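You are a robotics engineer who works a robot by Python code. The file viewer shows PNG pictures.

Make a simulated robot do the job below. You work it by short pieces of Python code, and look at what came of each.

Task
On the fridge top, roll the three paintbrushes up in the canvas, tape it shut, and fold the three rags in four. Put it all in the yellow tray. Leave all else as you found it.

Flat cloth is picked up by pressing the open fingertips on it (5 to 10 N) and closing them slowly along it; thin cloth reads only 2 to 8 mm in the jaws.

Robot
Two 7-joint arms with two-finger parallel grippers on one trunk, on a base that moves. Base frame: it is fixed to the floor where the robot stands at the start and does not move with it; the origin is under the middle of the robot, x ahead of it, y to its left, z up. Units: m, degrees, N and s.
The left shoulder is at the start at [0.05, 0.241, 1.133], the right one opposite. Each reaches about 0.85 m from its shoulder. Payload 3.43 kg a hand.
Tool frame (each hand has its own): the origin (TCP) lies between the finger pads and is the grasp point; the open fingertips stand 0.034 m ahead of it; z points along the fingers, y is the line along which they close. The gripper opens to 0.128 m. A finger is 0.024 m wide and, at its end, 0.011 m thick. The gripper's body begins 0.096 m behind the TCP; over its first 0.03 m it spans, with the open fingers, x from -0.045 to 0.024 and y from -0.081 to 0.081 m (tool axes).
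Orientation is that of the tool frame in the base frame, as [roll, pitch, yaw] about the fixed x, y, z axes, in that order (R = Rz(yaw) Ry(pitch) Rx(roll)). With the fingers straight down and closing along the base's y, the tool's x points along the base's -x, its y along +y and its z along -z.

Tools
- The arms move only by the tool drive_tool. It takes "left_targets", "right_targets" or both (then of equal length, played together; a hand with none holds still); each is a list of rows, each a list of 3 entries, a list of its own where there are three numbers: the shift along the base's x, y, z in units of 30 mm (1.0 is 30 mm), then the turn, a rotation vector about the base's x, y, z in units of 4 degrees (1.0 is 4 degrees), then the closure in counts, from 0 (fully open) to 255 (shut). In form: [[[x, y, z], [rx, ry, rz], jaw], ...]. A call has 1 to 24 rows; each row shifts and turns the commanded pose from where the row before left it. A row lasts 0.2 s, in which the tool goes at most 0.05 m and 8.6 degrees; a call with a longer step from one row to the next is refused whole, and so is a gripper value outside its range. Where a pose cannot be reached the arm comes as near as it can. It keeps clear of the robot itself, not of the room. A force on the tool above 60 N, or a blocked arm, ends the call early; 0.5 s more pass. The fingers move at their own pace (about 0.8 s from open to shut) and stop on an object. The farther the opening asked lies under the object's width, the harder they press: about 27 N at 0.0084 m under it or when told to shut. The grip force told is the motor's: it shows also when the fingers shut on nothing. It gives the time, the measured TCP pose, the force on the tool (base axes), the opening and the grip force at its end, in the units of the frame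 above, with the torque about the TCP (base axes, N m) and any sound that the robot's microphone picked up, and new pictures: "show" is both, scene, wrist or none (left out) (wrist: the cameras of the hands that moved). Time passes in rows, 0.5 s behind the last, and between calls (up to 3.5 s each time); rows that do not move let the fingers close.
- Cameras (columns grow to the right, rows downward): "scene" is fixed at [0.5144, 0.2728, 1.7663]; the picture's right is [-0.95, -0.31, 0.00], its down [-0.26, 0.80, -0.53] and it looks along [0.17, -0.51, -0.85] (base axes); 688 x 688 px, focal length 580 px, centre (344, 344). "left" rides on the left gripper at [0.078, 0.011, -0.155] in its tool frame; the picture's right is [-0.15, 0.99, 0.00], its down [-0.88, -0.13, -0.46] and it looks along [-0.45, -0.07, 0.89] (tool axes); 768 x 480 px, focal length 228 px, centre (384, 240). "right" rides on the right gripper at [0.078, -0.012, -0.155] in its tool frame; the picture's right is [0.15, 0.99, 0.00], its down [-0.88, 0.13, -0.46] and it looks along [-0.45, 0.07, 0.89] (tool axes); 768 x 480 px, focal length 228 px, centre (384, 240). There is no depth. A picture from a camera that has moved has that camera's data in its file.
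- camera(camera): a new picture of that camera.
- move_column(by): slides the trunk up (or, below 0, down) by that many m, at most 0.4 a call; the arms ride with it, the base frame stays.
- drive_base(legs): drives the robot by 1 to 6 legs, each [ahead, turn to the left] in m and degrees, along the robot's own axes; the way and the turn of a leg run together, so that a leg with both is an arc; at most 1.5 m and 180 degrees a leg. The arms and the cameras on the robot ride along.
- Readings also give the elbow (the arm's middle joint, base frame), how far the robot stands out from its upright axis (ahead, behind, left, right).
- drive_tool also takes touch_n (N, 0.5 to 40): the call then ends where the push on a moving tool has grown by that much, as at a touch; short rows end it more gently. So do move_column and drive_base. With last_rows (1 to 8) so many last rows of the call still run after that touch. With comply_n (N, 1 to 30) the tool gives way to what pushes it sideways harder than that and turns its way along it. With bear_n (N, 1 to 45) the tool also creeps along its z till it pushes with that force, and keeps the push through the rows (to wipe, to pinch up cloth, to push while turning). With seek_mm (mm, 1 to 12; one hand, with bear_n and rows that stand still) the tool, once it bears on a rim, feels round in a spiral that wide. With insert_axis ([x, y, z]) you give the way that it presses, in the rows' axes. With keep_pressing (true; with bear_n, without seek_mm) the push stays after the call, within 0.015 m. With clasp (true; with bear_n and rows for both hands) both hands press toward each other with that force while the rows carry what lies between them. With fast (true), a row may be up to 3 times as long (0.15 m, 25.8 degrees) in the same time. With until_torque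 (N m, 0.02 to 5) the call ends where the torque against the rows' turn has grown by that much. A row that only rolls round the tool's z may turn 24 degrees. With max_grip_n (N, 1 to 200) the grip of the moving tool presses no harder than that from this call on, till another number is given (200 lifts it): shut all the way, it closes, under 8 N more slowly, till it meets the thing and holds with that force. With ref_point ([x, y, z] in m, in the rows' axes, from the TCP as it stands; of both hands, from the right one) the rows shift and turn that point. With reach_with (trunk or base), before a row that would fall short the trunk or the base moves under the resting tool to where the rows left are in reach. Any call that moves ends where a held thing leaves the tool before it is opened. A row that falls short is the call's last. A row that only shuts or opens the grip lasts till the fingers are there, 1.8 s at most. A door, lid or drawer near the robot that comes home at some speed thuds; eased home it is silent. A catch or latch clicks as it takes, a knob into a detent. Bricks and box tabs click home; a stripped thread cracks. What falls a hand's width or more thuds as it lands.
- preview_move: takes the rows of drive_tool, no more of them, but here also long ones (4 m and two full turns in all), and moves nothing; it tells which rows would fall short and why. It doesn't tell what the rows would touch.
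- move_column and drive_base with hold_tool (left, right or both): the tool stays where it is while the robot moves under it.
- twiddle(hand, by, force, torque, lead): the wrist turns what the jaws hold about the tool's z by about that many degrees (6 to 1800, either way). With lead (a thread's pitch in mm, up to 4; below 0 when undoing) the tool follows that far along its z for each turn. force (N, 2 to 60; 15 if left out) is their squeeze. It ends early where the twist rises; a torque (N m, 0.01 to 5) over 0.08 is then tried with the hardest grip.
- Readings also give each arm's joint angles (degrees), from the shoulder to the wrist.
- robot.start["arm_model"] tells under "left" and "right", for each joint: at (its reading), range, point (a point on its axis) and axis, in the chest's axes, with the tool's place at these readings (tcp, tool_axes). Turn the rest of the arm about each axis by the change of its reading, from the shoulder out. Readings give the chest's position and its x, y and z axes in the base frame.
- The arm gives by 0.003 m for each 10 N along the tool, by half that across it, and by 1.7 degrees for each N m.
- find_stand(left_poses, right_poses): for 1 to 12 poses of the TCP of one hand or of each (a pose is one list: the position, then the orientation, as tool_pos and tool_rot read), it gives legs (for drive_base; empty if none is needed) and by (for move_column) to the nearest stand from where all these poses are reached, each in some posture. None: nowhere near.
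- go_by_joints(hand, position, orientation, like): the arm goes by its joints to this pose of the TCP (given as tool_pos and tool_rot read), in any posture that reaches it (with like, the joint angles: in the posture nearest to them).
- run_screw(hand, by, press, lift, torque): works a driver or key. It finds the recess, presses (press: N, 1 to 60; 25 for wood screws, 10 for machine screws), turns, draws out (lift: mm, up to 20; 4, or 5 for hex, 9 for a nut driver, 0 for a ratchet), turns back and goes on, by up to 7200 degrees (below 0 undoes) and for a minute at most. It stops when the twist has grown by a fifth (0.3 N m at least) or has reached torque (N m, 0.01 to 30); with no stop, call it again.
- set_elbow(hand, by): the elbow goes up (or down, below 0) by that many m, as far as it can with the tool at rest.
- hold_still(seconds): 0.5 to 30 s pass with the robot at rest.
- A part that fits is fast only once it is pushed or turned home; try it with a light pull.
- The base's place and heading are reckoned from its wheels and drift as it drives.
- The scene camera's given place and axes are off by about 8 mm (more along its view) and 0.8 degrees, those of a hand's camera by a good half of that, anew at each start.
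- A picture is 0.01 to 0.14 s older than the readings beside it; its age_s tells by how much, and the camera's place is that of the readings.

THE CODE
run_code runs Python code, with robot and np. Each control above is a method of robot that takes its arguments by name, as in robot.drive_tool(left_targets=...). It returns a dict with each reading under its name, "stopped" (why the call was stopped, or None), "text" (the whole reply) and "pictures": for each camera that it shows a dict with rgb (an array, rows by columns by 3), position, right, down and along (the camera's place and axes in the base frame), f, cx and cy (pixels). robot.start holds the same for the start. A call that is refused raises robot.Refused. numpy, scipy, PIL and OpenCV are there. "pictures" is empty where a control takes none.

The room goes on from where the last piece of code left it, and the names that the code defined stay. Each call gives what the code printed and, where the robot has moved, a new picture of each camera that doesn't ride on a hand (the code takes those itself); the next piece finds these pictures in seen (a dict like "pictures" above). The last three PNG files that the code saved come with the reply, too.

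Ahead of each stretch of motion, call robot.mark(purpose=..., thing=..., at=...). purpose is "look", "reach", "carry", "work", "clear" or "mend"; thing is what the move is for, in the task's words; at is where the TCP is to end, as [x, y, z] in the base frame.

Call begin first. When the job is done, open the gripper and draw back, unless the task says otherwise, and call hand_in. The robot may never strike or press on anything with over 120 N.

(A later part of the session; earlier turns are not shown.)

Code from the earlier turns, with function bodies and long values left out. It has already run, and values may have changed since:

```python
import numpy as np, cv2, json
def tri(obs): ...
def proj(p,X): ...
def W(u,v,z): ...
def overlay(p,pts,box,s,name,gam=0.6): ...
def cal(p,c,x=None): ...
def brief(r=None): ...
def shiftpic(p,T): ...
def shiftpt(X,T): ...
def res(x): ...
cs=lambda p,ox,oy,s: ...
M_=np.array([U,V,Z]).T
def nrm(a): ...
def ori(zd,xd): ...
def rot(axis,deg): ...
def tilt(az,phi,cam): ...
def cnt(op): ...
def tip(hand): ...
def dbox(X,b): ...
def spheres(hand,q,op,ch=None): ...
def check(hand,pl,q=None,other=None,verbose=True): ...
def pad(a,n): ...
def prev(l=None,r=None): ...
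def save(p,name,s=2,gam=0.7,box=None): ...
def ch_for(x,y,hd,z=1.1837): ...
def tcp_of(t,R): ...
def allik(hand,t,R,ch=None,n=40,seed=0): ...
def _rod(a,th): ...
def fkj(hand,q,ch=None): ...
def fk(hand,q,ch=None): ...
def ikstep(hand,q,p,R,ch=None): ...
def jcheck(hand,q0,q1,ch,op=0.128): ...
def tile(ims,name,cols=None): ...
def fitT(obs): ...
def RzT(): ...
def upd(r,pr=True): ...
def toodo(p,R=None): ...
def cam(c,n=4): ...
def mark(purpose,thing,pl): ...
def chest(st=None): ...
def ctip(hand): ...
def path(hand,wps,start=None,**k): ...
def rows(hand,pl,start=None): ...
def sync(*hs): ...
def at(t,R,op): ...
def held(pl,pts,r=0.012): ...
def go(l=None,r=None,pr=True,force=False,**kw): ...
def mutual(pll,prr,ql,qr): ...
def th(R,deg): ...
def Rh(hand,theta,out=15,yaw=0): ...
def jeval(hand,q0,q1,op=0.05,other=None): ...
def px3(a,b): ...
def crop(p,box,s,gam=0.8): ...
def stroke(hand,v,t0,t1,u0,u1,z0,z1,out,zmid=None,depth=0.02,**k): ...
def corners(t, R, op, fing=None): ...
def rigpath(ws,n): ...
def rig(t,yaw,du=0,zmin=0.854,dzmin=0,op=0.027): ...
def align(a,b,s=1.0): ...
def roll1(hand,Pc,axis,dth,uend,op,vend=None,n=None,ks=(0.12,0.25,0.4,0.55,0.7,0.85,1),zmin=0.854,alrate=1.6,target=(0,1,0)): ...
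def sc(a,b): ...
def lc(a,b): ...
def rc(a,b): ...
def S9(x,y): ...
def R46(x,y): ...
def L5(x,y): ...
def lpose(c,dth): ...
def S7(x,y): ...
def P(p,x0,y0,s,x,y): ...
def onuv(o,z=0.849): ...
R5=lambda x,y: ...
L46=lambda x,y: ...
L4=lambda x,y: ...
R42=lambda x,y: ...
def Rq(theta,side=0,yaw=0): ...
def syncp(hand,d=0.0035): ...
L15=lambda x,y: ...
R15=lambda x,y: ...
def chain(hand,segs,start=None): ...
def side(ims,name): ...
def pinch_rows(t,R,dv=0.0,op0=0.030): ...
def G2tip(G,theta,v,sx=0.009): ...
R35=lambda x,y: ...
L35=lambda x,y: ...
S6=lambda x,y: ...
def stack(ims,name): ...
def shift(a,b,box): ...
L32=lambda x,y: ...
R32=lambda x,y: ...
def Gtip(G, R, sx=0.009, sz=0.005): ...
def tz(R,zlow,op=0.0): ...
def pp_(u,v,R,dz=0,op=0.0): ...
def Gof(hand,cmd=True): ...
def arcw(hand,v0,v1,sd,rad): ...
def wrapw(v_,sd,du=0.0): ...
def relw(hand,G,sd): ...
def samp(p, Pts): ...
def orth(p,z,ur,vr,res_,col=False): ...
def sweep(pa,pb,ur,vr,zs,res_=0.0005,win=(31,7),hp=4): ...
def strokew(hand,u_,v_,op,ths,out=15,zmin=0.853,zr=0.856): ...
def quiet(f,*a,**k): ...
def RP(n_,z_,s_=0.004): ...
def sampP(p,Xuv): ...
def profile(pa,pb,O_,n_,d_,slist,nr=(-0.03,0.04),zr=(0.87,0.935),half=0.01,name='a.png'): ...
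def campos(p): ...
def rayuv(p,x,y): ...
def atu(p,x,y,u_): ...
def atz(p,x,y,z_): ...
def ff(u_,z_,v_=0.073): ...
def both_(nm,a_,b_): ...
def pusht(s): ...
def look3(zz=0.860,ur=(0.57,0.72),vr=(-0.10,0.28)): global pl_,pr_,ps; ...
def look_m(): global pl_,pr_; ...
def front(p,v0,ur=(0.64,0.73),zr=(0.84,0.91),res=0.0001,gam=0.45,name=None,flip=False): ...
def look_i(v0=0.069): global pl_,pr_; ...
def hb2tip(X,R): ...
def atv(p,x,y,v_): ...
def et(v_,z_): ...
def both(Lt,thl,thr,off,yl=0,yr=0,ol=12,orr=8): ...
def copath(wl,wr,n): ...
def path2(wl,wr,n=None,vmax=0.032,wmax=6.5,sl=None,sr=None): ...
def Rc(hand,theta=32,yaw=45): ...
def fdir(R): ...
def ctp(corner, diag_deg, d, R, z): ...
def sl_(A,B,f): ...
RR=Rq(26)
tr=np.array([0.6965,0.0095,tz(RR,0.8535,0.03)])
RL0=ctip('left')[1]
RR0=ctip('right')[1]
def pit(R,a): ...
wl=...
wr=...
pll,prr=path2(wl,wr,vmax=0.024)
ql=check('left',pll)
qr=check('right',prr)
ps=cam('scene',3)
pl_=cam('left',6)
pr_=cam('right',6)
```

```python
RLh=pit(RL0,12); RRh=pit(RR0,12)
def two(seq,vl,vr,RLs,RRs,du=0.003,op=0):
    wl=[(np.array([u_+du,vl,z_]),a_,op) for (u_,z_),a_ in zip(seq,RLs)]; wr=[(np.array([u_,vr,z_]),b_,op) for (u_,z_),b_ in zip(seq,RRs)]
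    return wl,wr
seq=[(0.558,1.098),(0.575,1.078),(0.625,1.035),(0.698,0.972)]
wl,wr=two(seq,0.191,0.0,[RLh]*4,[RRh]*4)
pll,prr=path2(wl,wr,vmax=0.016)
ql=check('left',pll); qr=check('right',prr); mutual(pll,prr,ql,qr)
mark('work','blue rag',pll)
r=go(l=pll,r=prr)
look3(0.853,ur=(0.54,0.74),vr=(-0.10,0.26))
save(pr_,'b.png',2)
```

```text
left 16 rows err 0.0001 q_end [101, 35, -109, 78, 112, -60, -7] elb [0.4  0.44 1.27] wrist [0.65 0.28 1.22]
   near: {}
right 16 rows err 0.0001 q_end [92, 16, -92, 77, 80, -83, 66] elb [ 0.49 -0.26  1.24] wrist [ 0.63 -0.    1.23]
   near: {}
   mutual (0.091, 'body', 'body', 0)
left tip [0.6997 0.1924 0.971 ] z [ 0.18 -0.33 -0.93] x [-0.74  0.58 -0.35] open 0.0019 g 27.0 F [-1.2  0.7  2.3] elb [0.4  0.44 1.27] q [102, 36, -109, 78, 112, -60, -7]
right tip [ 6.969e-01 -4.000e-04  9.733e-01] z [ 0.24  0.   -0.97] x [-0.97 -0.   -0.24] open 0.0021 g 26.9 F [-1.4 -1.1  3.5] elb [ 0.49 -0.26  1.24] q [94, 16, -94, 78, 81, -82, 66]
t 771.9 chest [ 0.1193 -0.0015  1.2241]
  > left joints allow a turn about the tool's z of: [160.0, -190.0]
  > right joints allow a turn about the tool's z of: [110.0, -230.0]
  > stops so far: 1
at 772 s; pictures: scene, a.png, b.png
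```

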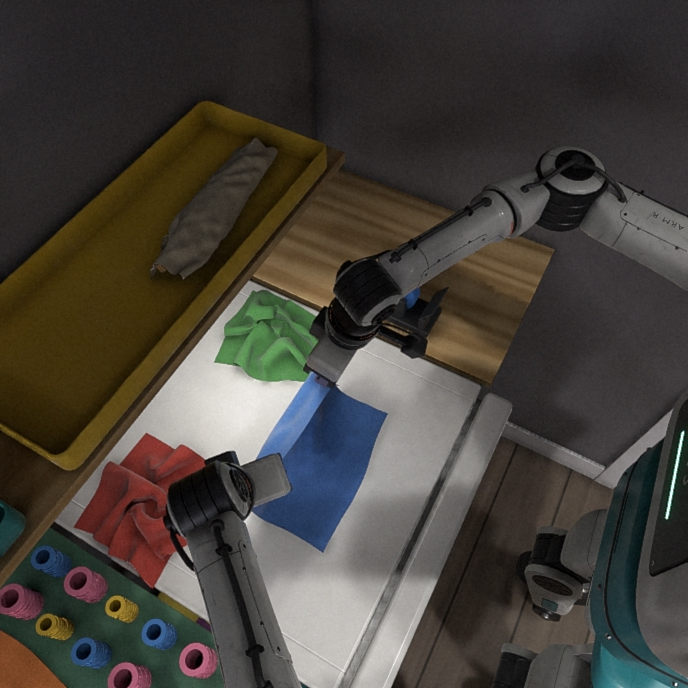

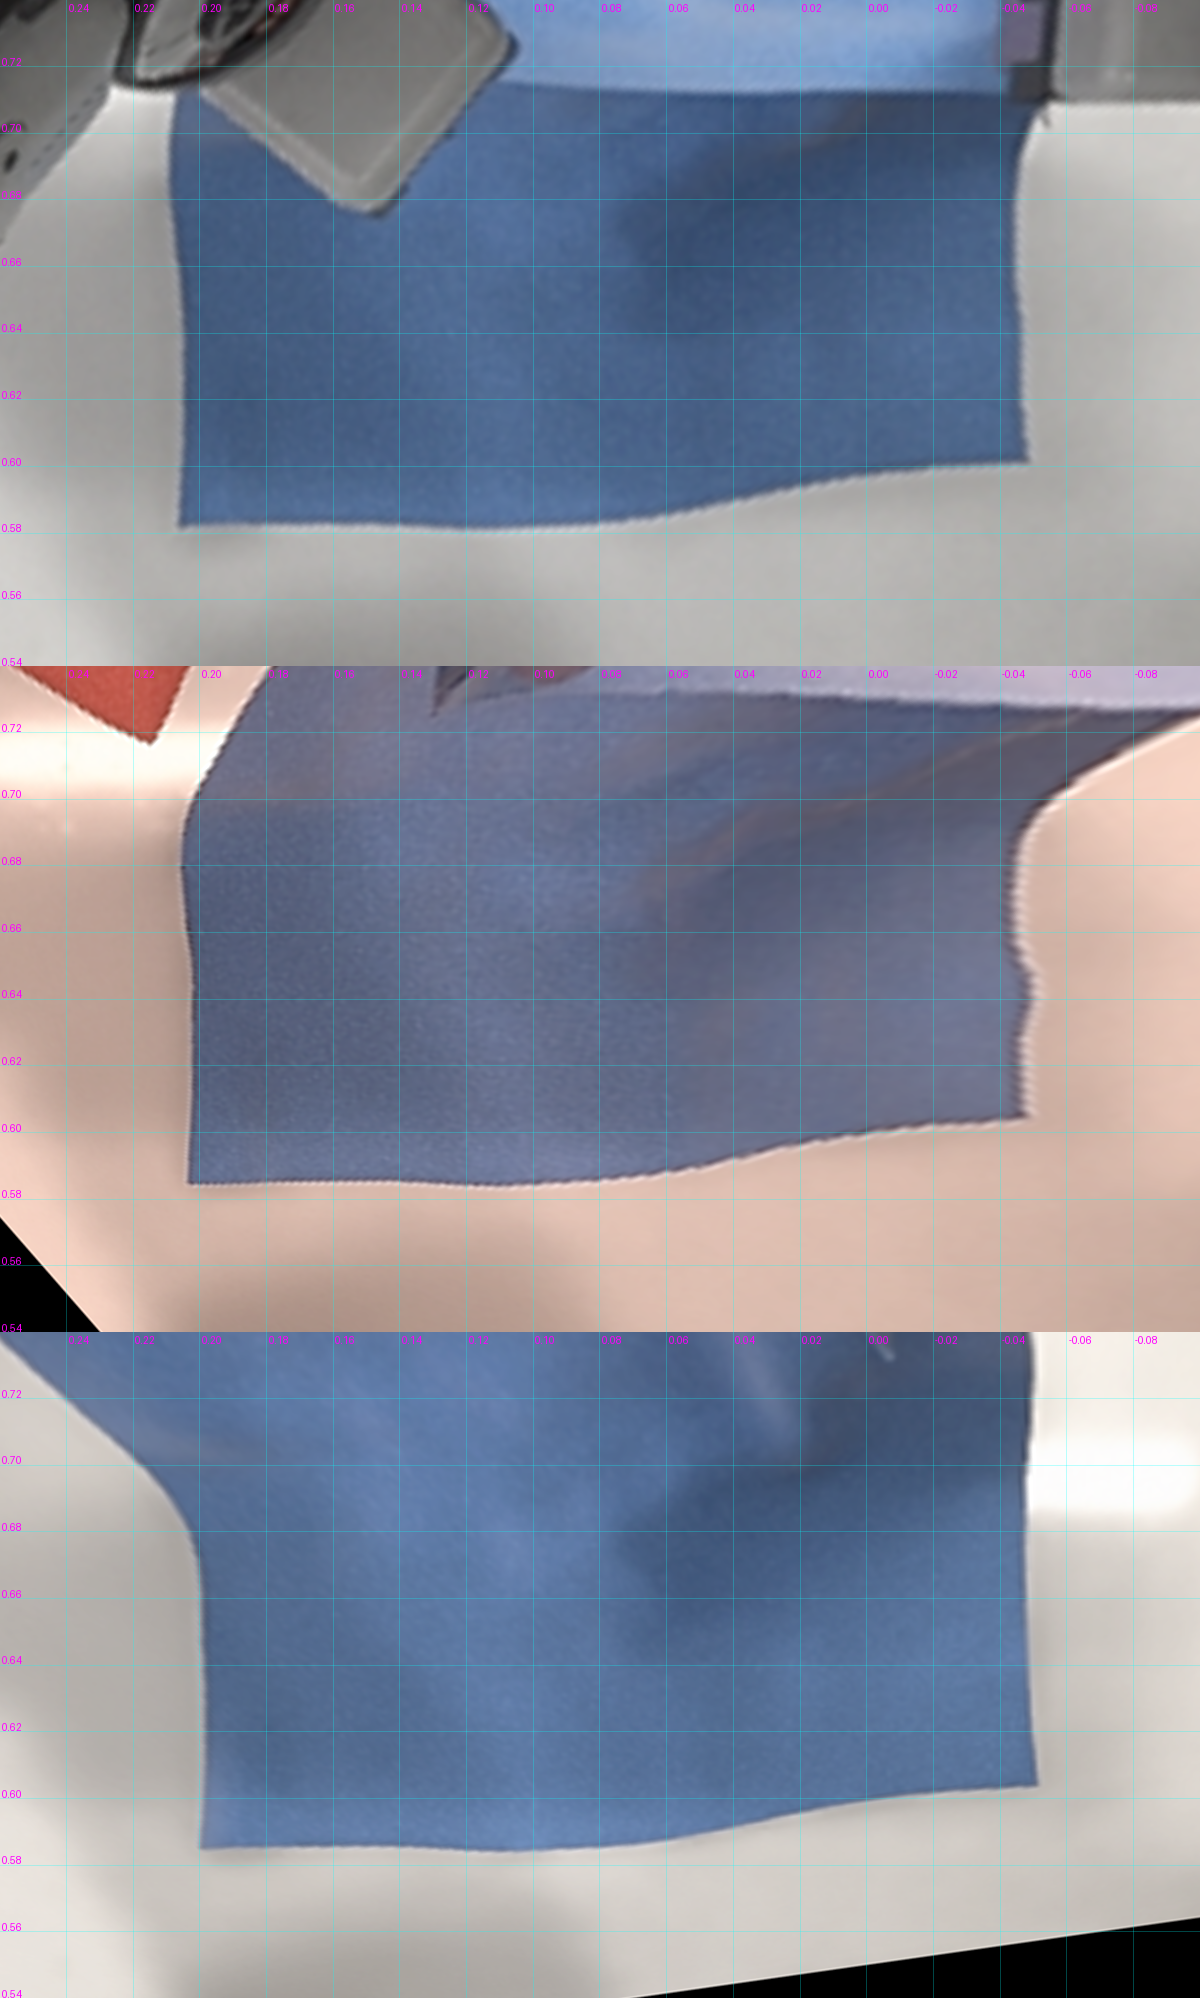

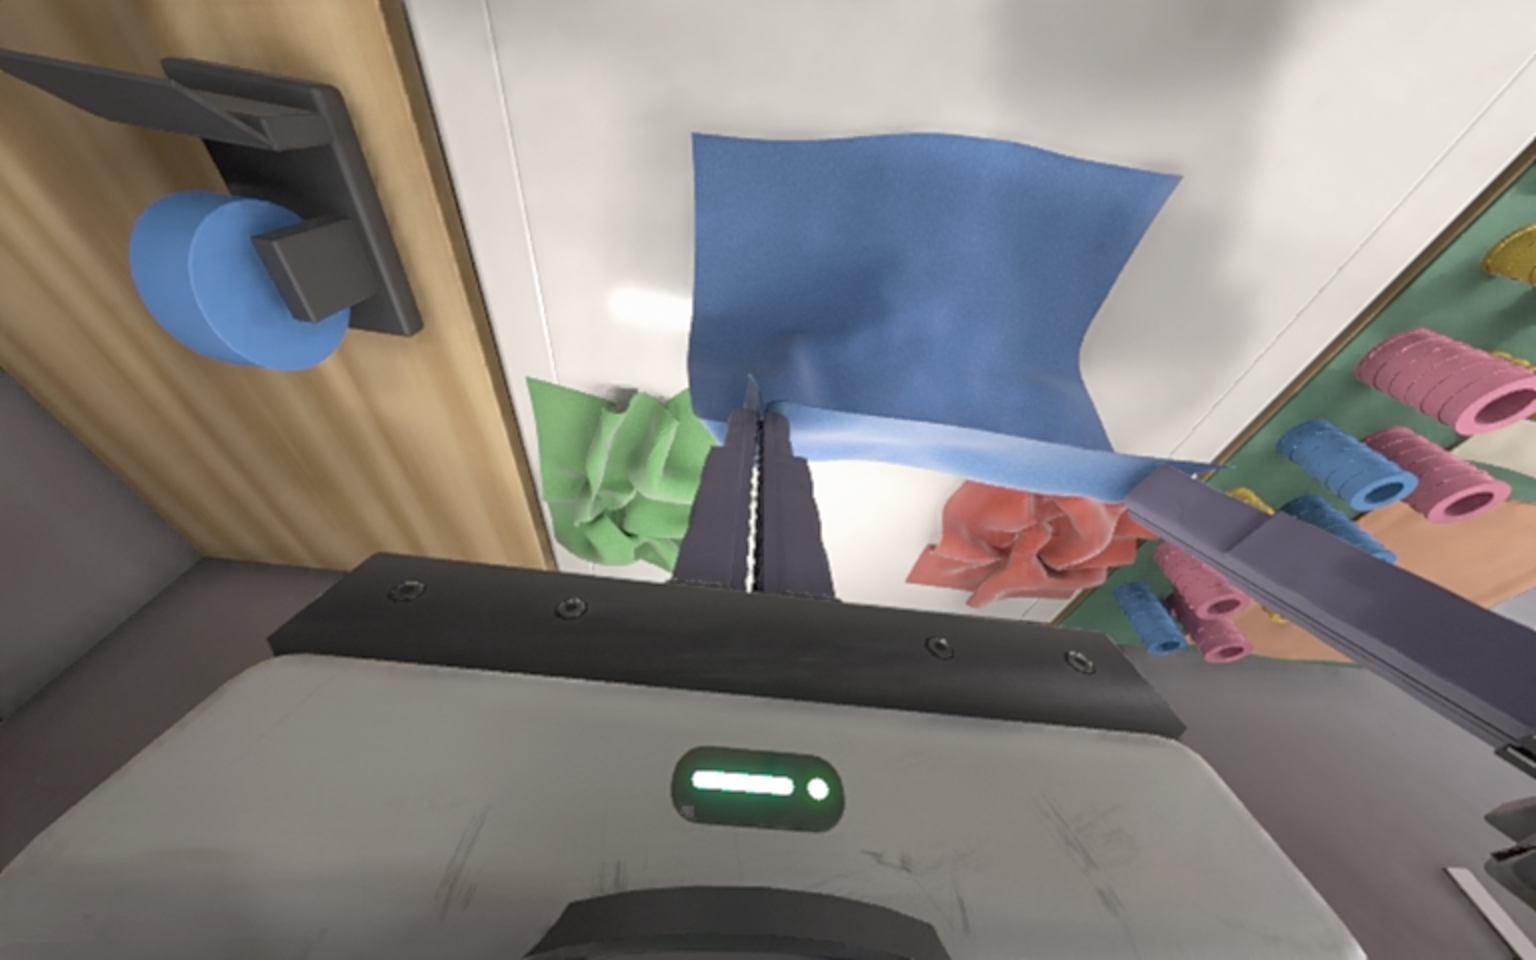

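```python
wl=[(np.array([0.672,0.187,0.945]),pit(RL0,9),0),(np.array([0.632,0.182,0.902]),pit(RL0,4),0),(np.array([0.608,0.180,0.868]),RL0,0)]
wr=[(np.array([0.675,-0.004,0.945]),pit(RR0,9),0),(np.array([0.640,-0.009,0.902]),pit(RR0,4),0),(np.array([0.619,-0.011,0.868]),RR0,0)]
pll,prr=path2(wl,wr,vmax=0.018)
ql=check('left',pll); qr=check('right',prr); mutual(pll,prr,ql,qr)
mark('work','blue rag',pll)
r=go(l=pll,r=prr)
look3(0.855,ur=(0.56,0.74),vr=(-0.10,0.26))
```

```text
left 10 rows err 0.0 q_end [96, 48, -121, 112, 68, -36, 30] elb [0.36 0.49 1.24] wrist [0.51 0.27 1.1 ]
   near: {}
right 10 rows err 0.0002 q_end [84, 22, -105, 107, 53, -77, 96] elb [ 0.48 -0.3   1.19] wrist [ 0.5  -0.01  1.11]
   near: {}
   mutual (0.097, 'body', 'body', 0)
left tip [0.6069 0.1815 0.8671] z [ 0.37 -0.34 -0.87] x [-0.65  0.57 -0.5 ] open 0.0019 g 27.1 F [0.4 0.4 2.7] elb [0.36 0.5  1.24] q [97, 48, -123, 112, 68, -35, 30]
right tip [ 0.6179 -0.0109  0.8691] z [ 0.44  0.   -0.9 ] x [-0.9  -0.   -0.44] open 0.0021 g 26.9 F [-0.  -1.6  2.1] elb [ 0.48 -0.3   1.2 ] q [86, 22, -106, 107, 54, -76, 97]
t 774.4 chest [ 0.1192 -0.0014  1.2228]
  > left joints allow a turn about the tool's z of: [220.0, -150.0]
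  > right joints allow a turn about the tool's z of: [140.0, -290.0]
  > stops so far: 1
at 774 s; pictures: scene, a.png
```

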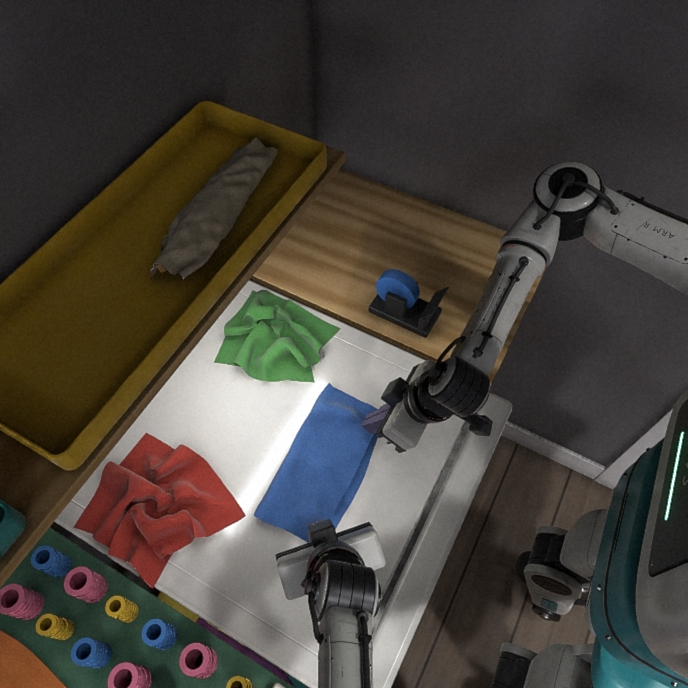

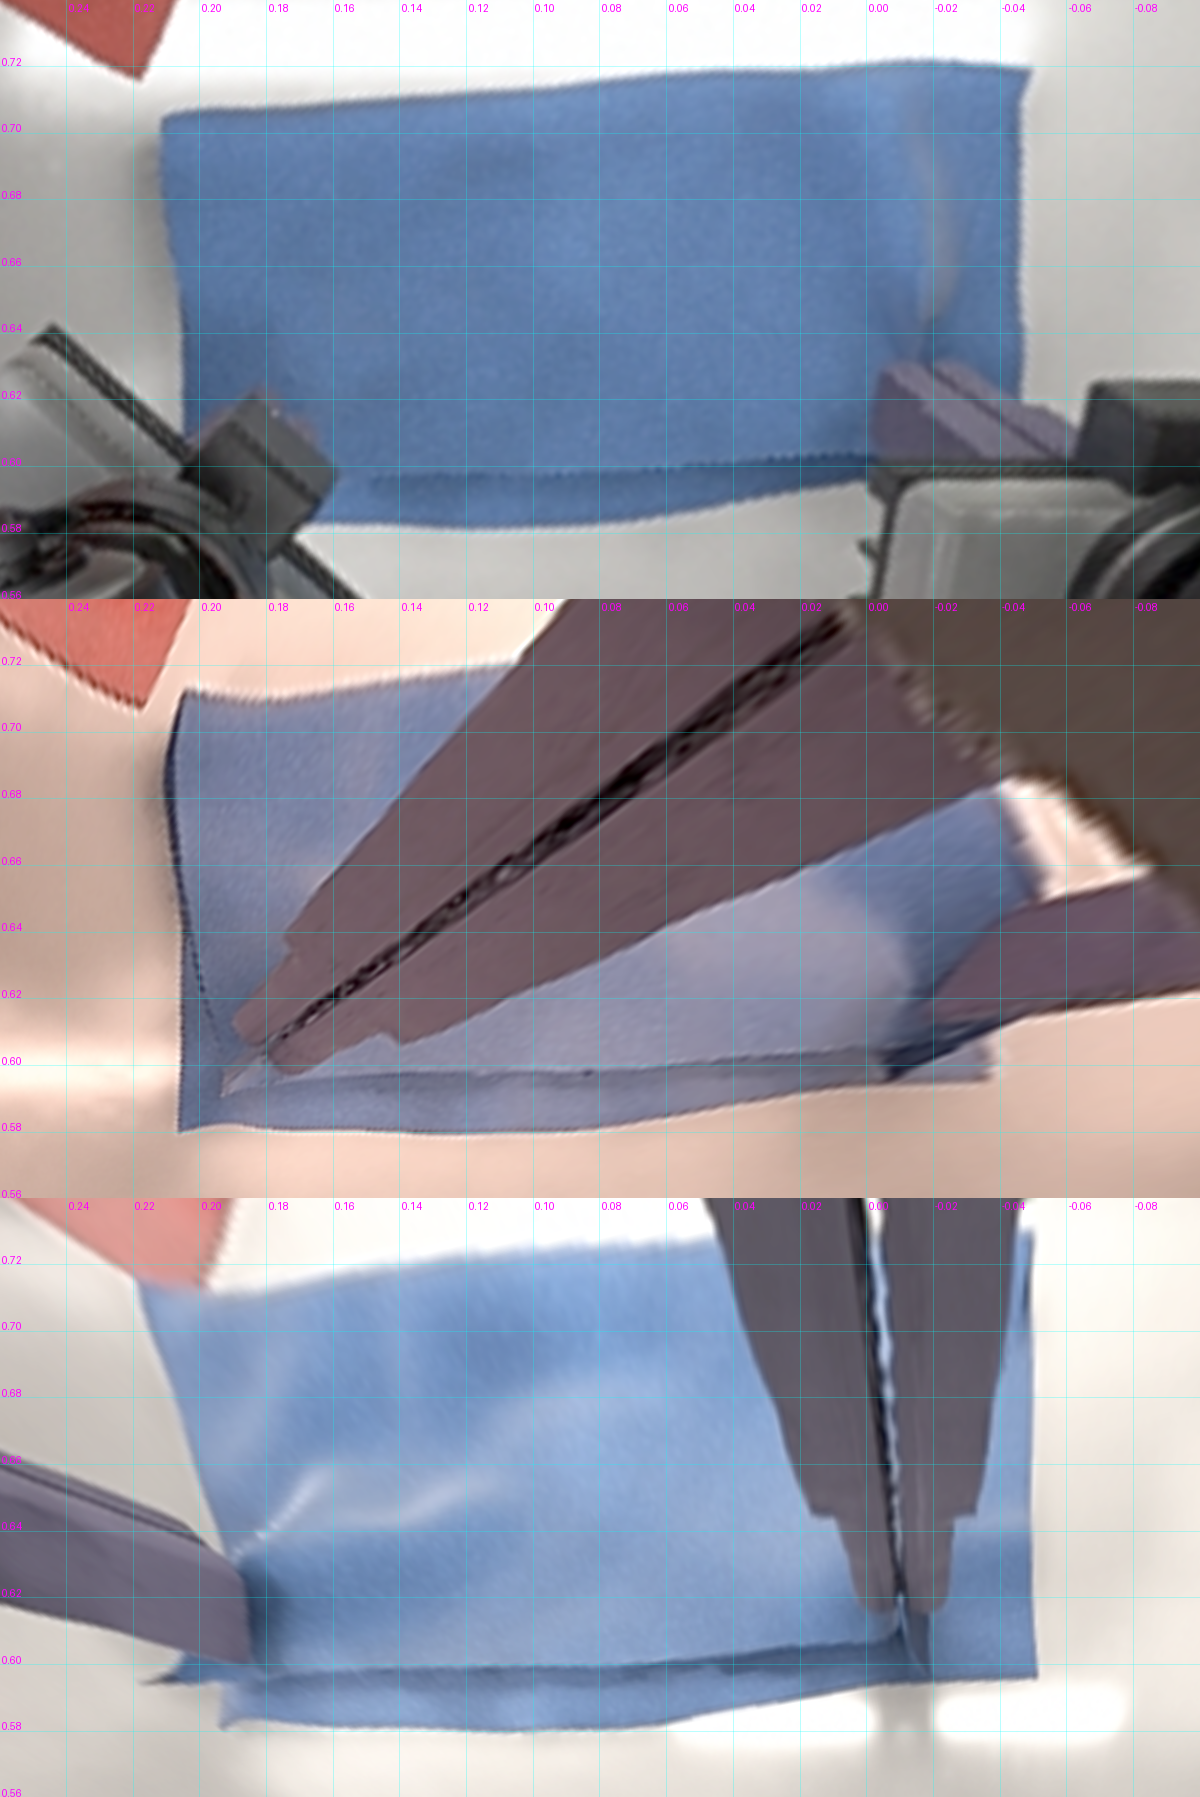

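```python
a=np.array([0.600,0.181,0.8645]); b=np.array([0.612,-0.011,0.8640])
pll=[at(a+[0.004,0,0.002],RL0,0),at(a,RL0,0),at(a+[-0.001,0.002,0],RL0,0.014),at(a+[-0.002,0.004,0],RL0,0.026),at(a+[-0.002,0.005,0.001],RL0,0.028),at(a+[-0.002,0.005,0.003],RL0,0.028)]
prr=[at(b+[0.004,0,0.002],RR0,0),at(b,RR0,0),at(b+[0,-0.005,0],RR0,0.016),at(b+[0,-0.011,0],RR0,0.030),at(b+[0,-0.013,0.001],RR0,0.032),at(b+[0,-0.013,0.003],RR0,0.032)]
RM=Rq(35)
l2,r2=path2([(a+[-0.004,0.004,0.03],RL0,0.032),(np.array([0.625,0.115,0.905]),sl_(RL0,RM,0.7),0.045),(np.array([0.640,0.082,0.895]),RM,0.05)],
            [(b+[-0.006,-0.022,0.03],RR0,0.032),(np.array([0.605,-0.10,0.925]),RR0,0.03),(np.array([0.61,-0.135,0.96]),Rq(26,0,10),0.03)],
            sl=(a+[-0.002,0.005,0.003],RL0,0.028),sr=(b+[0,-0.013,0.003],RR0,0.032),vmax=0.028)
ql=check('left',pll+l2); qr=check('right',prr+r2); mutual(pll+l2,prr+r2,ql,qr)
mark('clear','blue rag',pll+l2)
r=go(l=pll+l2,r=prr+r2)
look3(0.855,ur=(0.56,0.74),vr=(-0.10,0.26))
```

```text
left 16 rows err 0.0001 q_end [91, 18, -111, 107, 48, -72, 99] elb [0.45 0.36 1.22] wrist [0.49 0.08 1.12]
   near: {}
right 16 rows err 0.0002 q_end [99, 52, -104, 125, 66, -71, 72] elb [ 0.4  -0.44  1.25] wrist [ 0.49 -0.16  1.2 ]
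   near: {}
   mutual (0.084, 'body', 'body', 14)
left tip [0.6389 0.083  0.8946] z [ 0.57  0.   -0.82] x [-0.82  0.   -0.57] open 0.0507 g 0.1 F [-1.6  1.2  1.2] elb [0.45 0.37 1.21] q [88, 19, -109, 108, 46, -73, 97]
right tip [ 0.6089 -0.135   0.9616] z [ 0.43  0.08 -0.9 ] x [-0.89 -0.15 -0.44] open 0.0321 g 0.0 F [-2.1 -1.1  0.8] elb [ 0.4  -0.44  1.25] q [98, 52, -104, 125, 65, -71, 72]
t 778.2 chest [ 0.1193 -0.0014  1.2255]
  > left joints allow a turn about the tool's z of: [300.0, -140.0]
  > right joints allow a turn about the tool's z of: [110.0, -250.0]
  > stops so far: 1
at 778 s; pictures: scene, a.png
```

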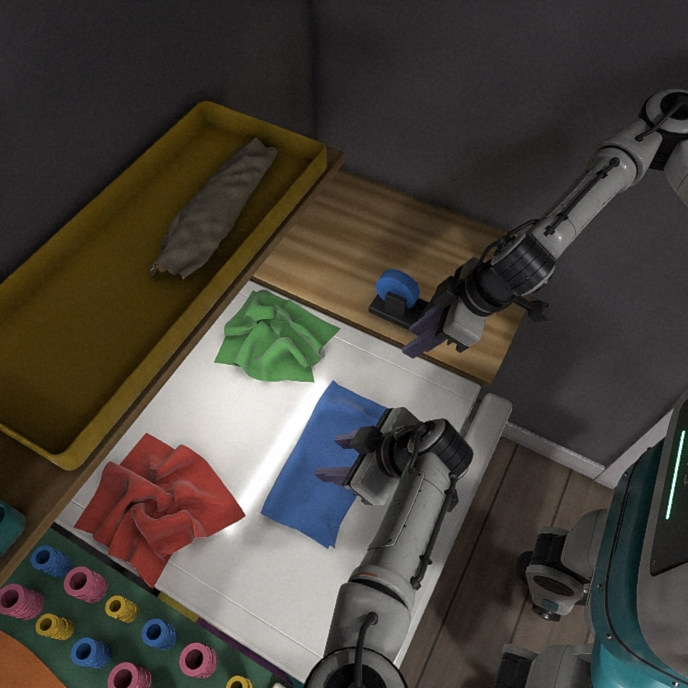

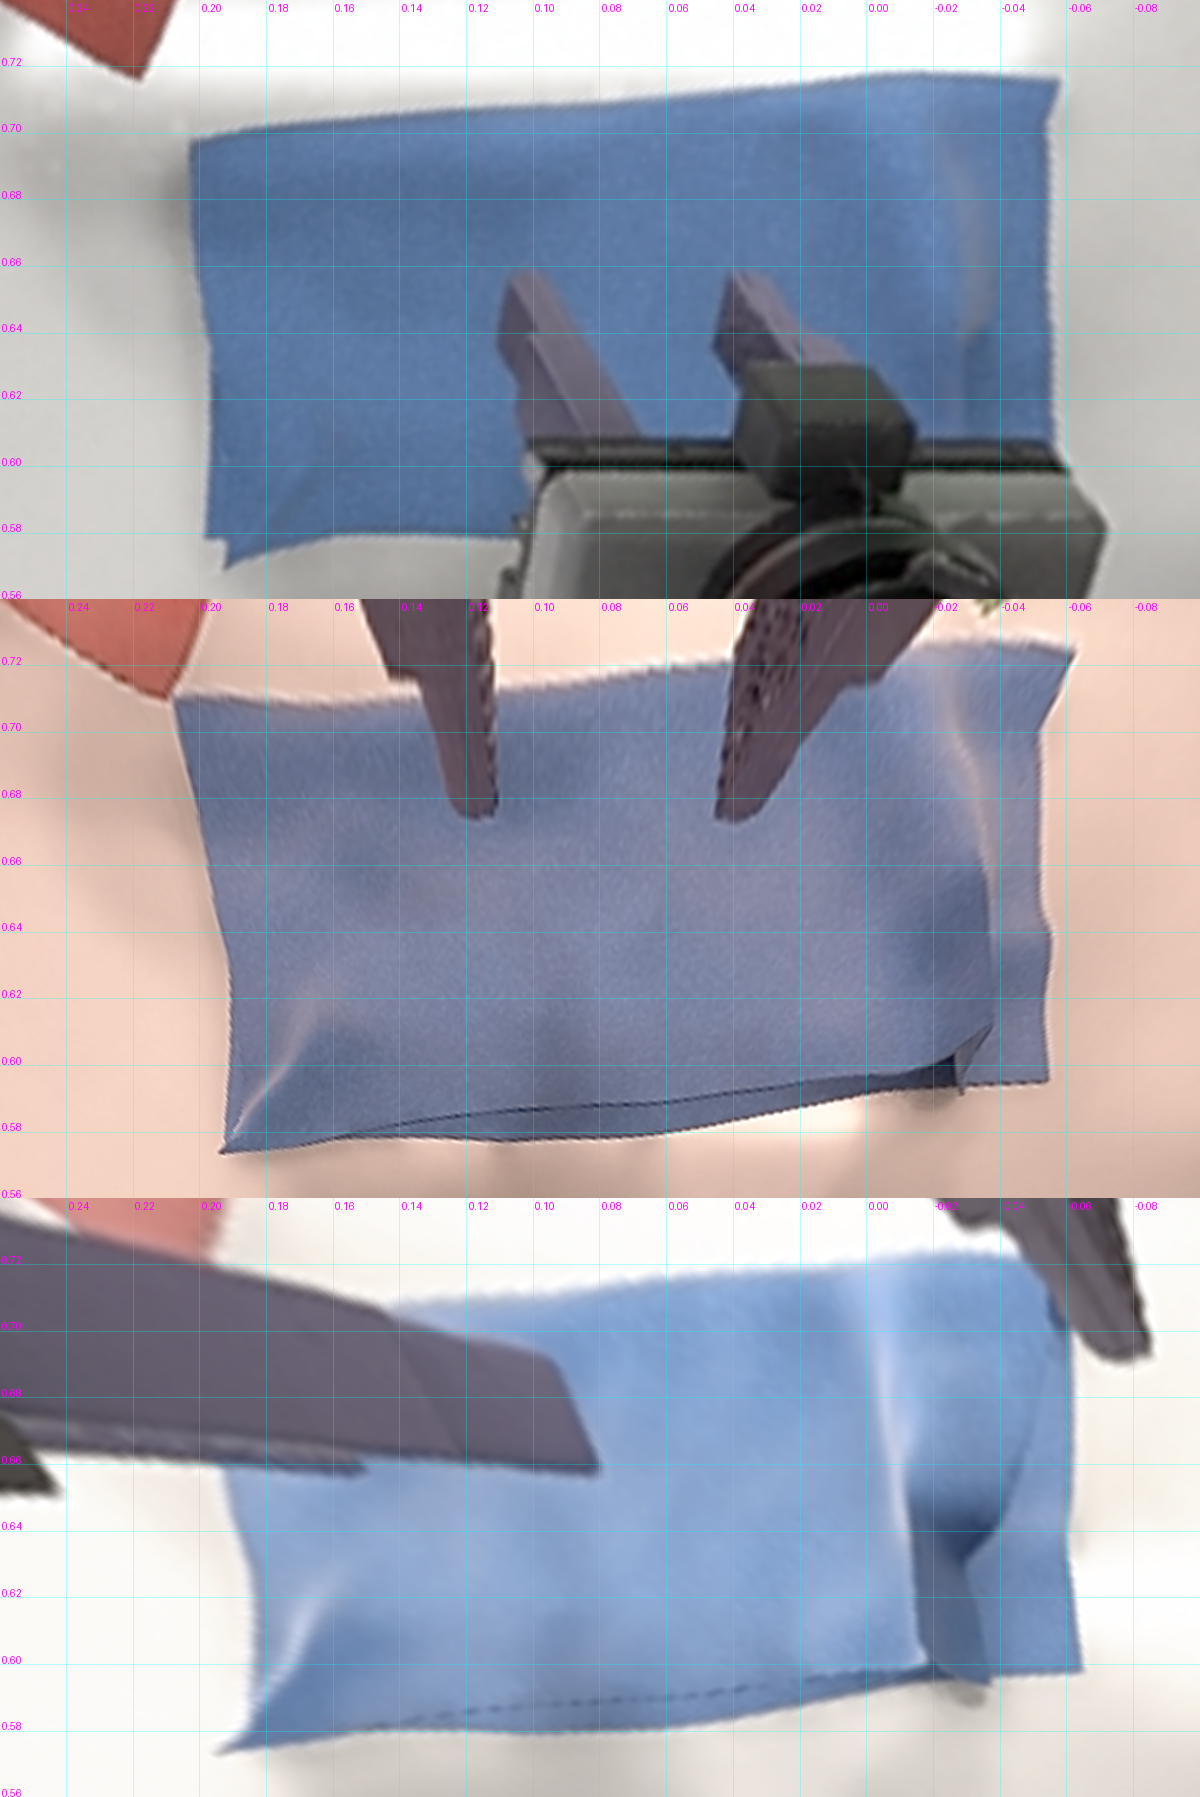

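```python
c1=proj(pl_,W(0.61,-0.025,0.86)); c2=proj(pr_,W(0.61,-0.025,0.86)); print(c1,c2)
b1=tuple(int(x) for x in (c1[0]-70,c1[1]-60,c1[0]+70,c1[1]+70)); b2=tuple(int(x) for x in (c2[0]-70,c2[1]-60,c2[0]+70,c2[1]+70))
side([crop(pl_,b1,6,0.7),crop(pr_,b2,6,0.7)],'a.png'); print(b1,b2)
```

```text
[255.35444187 185.98838096] [468.09638424 179.76709862]
(185, 125, 325, 255) (398, 119, 538, 249)
at 778 s; pictures: a.png
```

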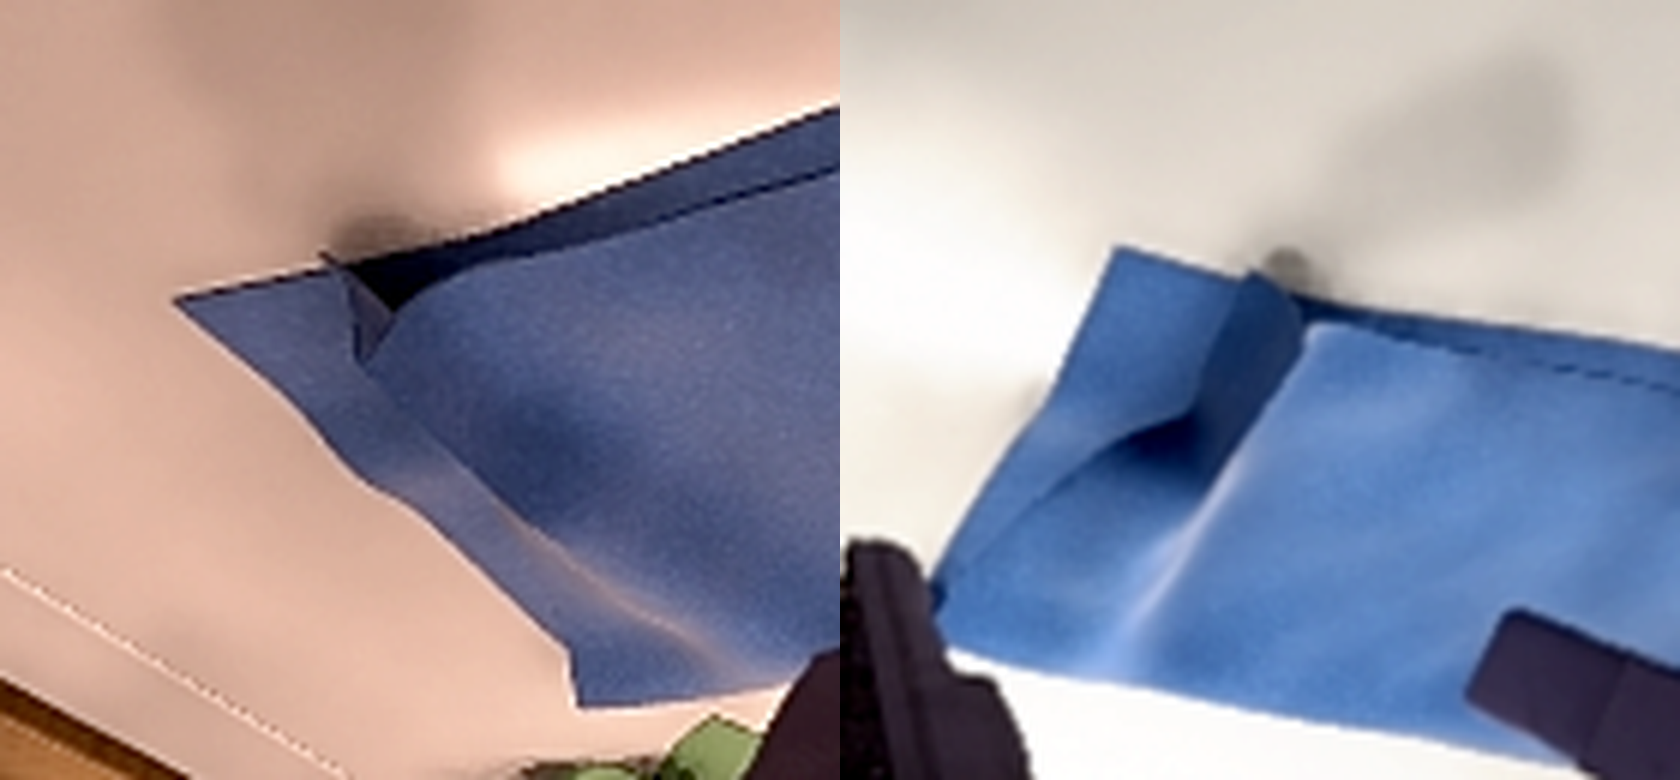

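```python
RM=Rq(35,0,4)
tm=np.array([0.650,0.069,tz(RM,0.8555,0.048)]); print(tm)
pll=path('left',[(tm,RM,0.048)],n=4)
mark('reach','blue rag',pll)
check('left',pll)
r=go(l=pll,pr=False)
r=go(l=pinch_rows(tm,RM,0,0.048),bear_n=7)
syncp('left',0.003)
ps=cam('scene',3); pl_=cam('left',3); pr_=cam('right',3)
side([crop(pl_,(230,100,540,300),3,0.7),crop(pr_,(400,110,710,310),3,0.7)],'a.png')
```

```text
[0.65       0.069      0.86238292]
left 4 rows err 0.0001 q_end [84, 14, -110, 100, 44, -74, 101] elb [0.45 0.34 1.19] wrist [0.5  0.06 1.08]
   near: {}
left tip [0.6541 0.0701 0.8577] z [ 0.58  0.03 -0.82] x [-0.82 -0.06 -0.58] open 0.0034 g 11.0 F [-1.3  0.2  7.6] elb [0.45 0.34 1.18] q [84, 14, -110, 99, 43, -72, 101]
right tip [ 0.6083 -0.1351  0.9616] z [ 0.43  0.08 -0.9 ] x [-0.89 -0.15 -0.44] open 0.0321 g 0.0 F [-2.1 -1.3  1. ] elb [ 0.4  -0.44  1.25] q [98, 52, -103, 125, 65, -72, 72]
t 788.0 chest [ 0.1187 -0.0015  1.2238]
  > left joints allow a turn about the tool's z of: [300.0, -140.0]
  > stops so far: 1
at 788 s; pictures: scene, a.png
```

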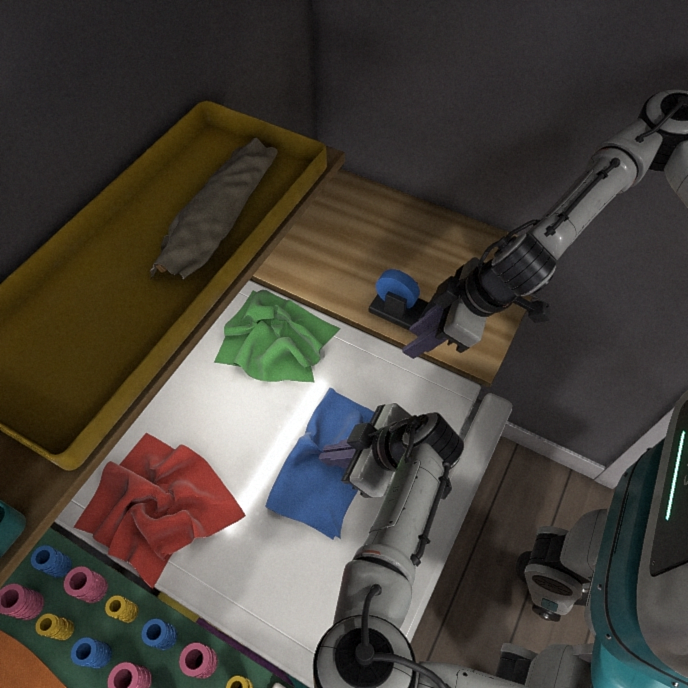

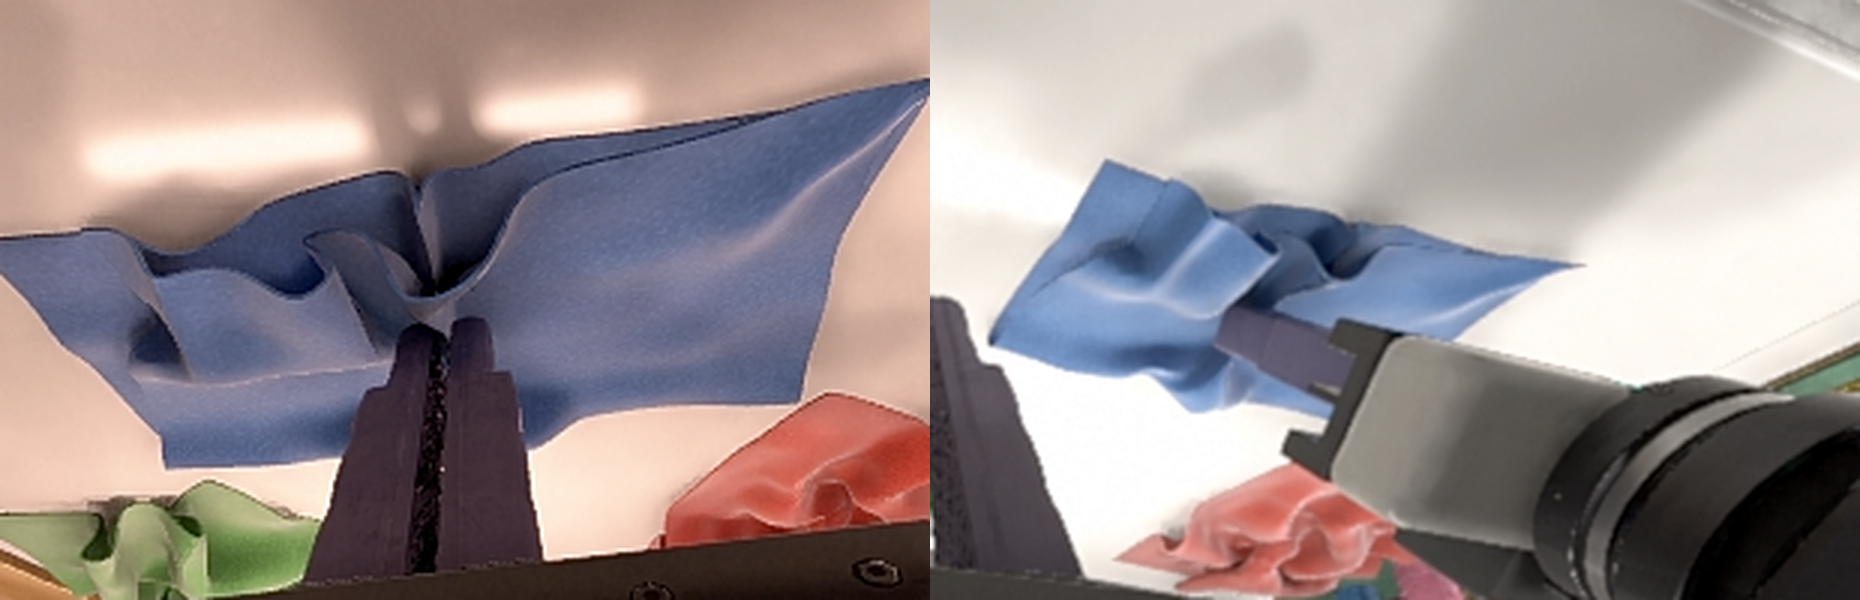

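```python
pll=path('left',[(np.array([0.652,0.07,0.88]),RM,0),(np.array([0.652,0.072,0.995]),RM,0)],n=10)
check('left',pll)
mark('work','blue rag',pll)
r=go(l=pll)
ps=cam('scene',3); pl_=cam('left',3); pr_=cam('right',3)
side([crop(pl_,(260,70,510,290),3.6,0.7),crop(pr_,(450,150,700,370),3.6,0.7)],'a.png')
save(ps,'b.png',5,box=(250,340,450,540))
```

```text
left 10 rows err 0.0001 q_end [99, 17, -101, 106, 61, -80, 94] elb [0.45 0.35 1.27] wrist [0.5  0.06 1.22]
   near: {}
left tip [0.6502 0.0724 0.9944] z [ 0.57  0.05 -0.82] x [-0.82 -0.06 -0.57] open 0.0034 g 10.1 F [-0.1  0.3 -2.5] elb [0.45 0.35 1.26] q [98, 17, -100, 106, 60, -82, 94]
right tip [ 0.6088 -0.1351  0.9612] z [ 0.43  0.08 -0.9 ] x [-0.89 -0.15 -0.44] open 0.0321 g 0.0 F [-1.4 -1.1  1.3] elb [ 0.4  -0.44  1.25] q [98, 52, -103, 125, 65, -72, 72]
t 790.4 chest [ 0.1193 -0.0015  1.2239]
  > left joints allow a turn about the tool's z of: [280.0, -140.0]
  > stops so far: 1
at 791 s; pictures: scene, a.png, b.png
```

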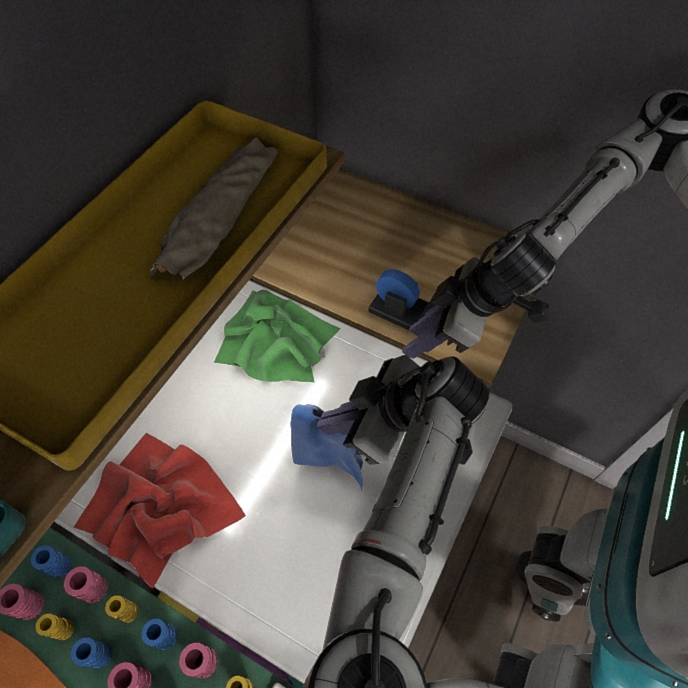

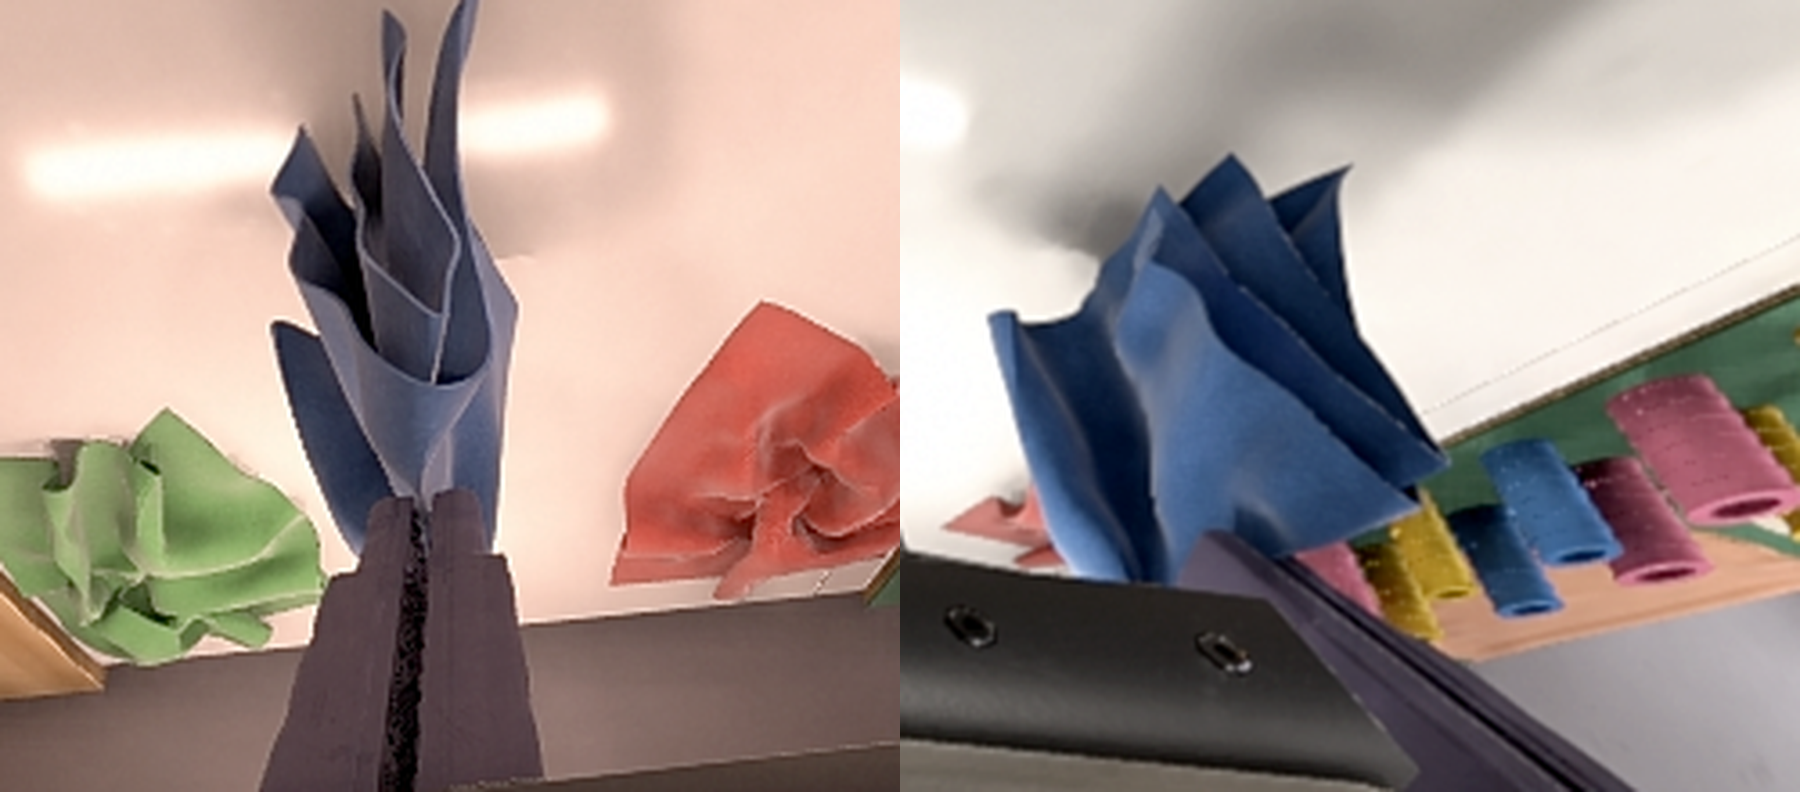

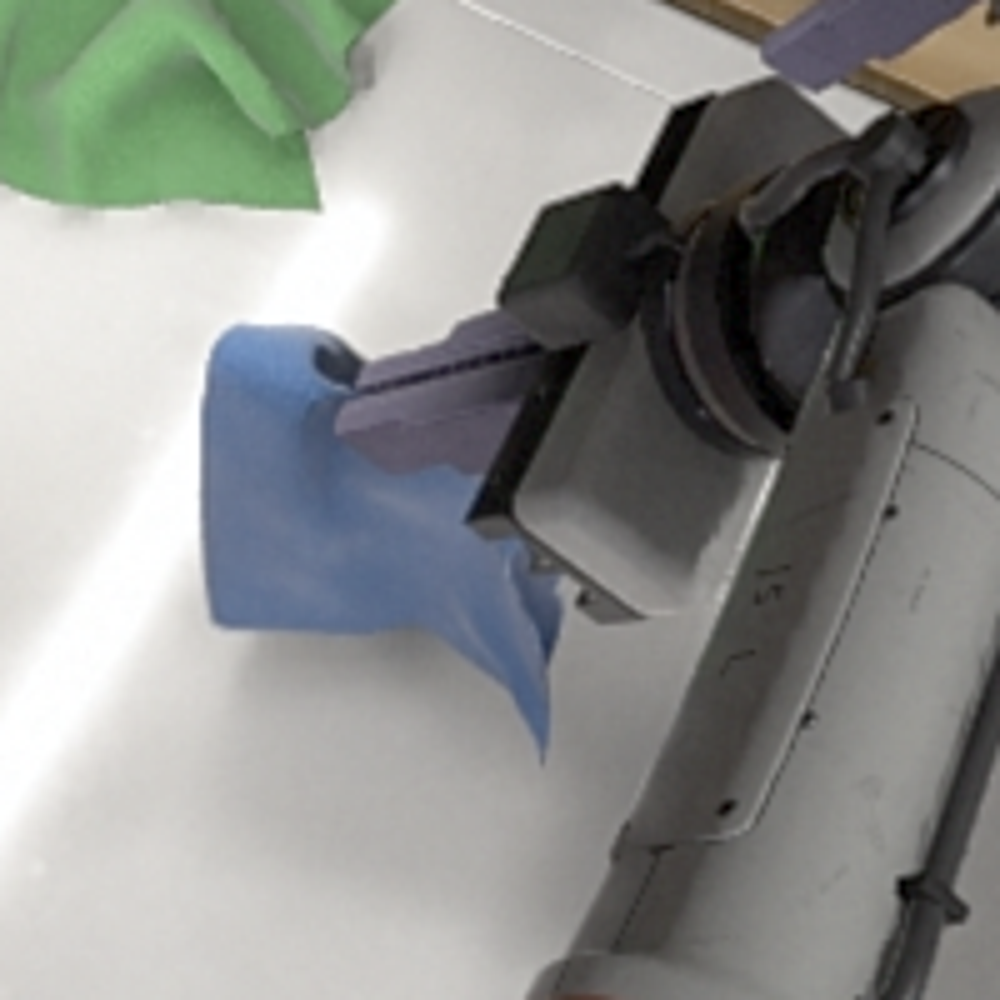

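```python
def tu(obs):
    x,e=tri(obs); return (M_.T@x).round(3),e
pl_=cam('left',6); pr_=cam('right',6)
side([crop(pl_,(310,50,430,230),6,0.7),crop(pr_,(460,170,620,330),6,0.7)],'a.png')
Lp={'a':(272,190),'b':(302,127),'c':(357,93),'d':(387,10),'e':(467,-5),'f':(275,322),'g':(437,383),'h':(440,315)}
Rp={'A':(250,262),'B':(260,186),'C':(332,154),'D':(450,165),'F':(95,313),'G':(520,510),'H':(548,462)}
for a_,x in Lp.items():
    for b_,y in Rp.items():
        t_,e=tu([P(pl_,260,70,3.6,*x),P(pr_,450,150,3.6,*y)])
        if e[0]<0.004: print(a_,b_,t_,e)
```

```text
a A [0.613 0.039 0.906] [0.0015, 0.0015]
b B [0.609 0.047 0.877] [0.0032, 0.0032]
c B [0.616 0.062 0.859] [0.0008, 0.0008]
d C [0.594 0.074 0.86 ] [0.0007, 0.0007]
e C [0.606 0.097 0.836] [0.0025, 0.0025]
e D [0.579 0.094 0.88 ] [0.0036, 0.0036]
f F [0.673 0.025 0.888] [0.0019, 0.0019]
f H [0.573 0.05  0.999] [0.0003, 0.0003]
g G [0.596 0.077 0.995] [0.0009, 0.0009]
h F [0.735 0.083 0.825] [0.0034, 0.0034]
h H [0.586 0.078 0.986] [0.0, 0.0]
at 792 s; pictures: a.png
```

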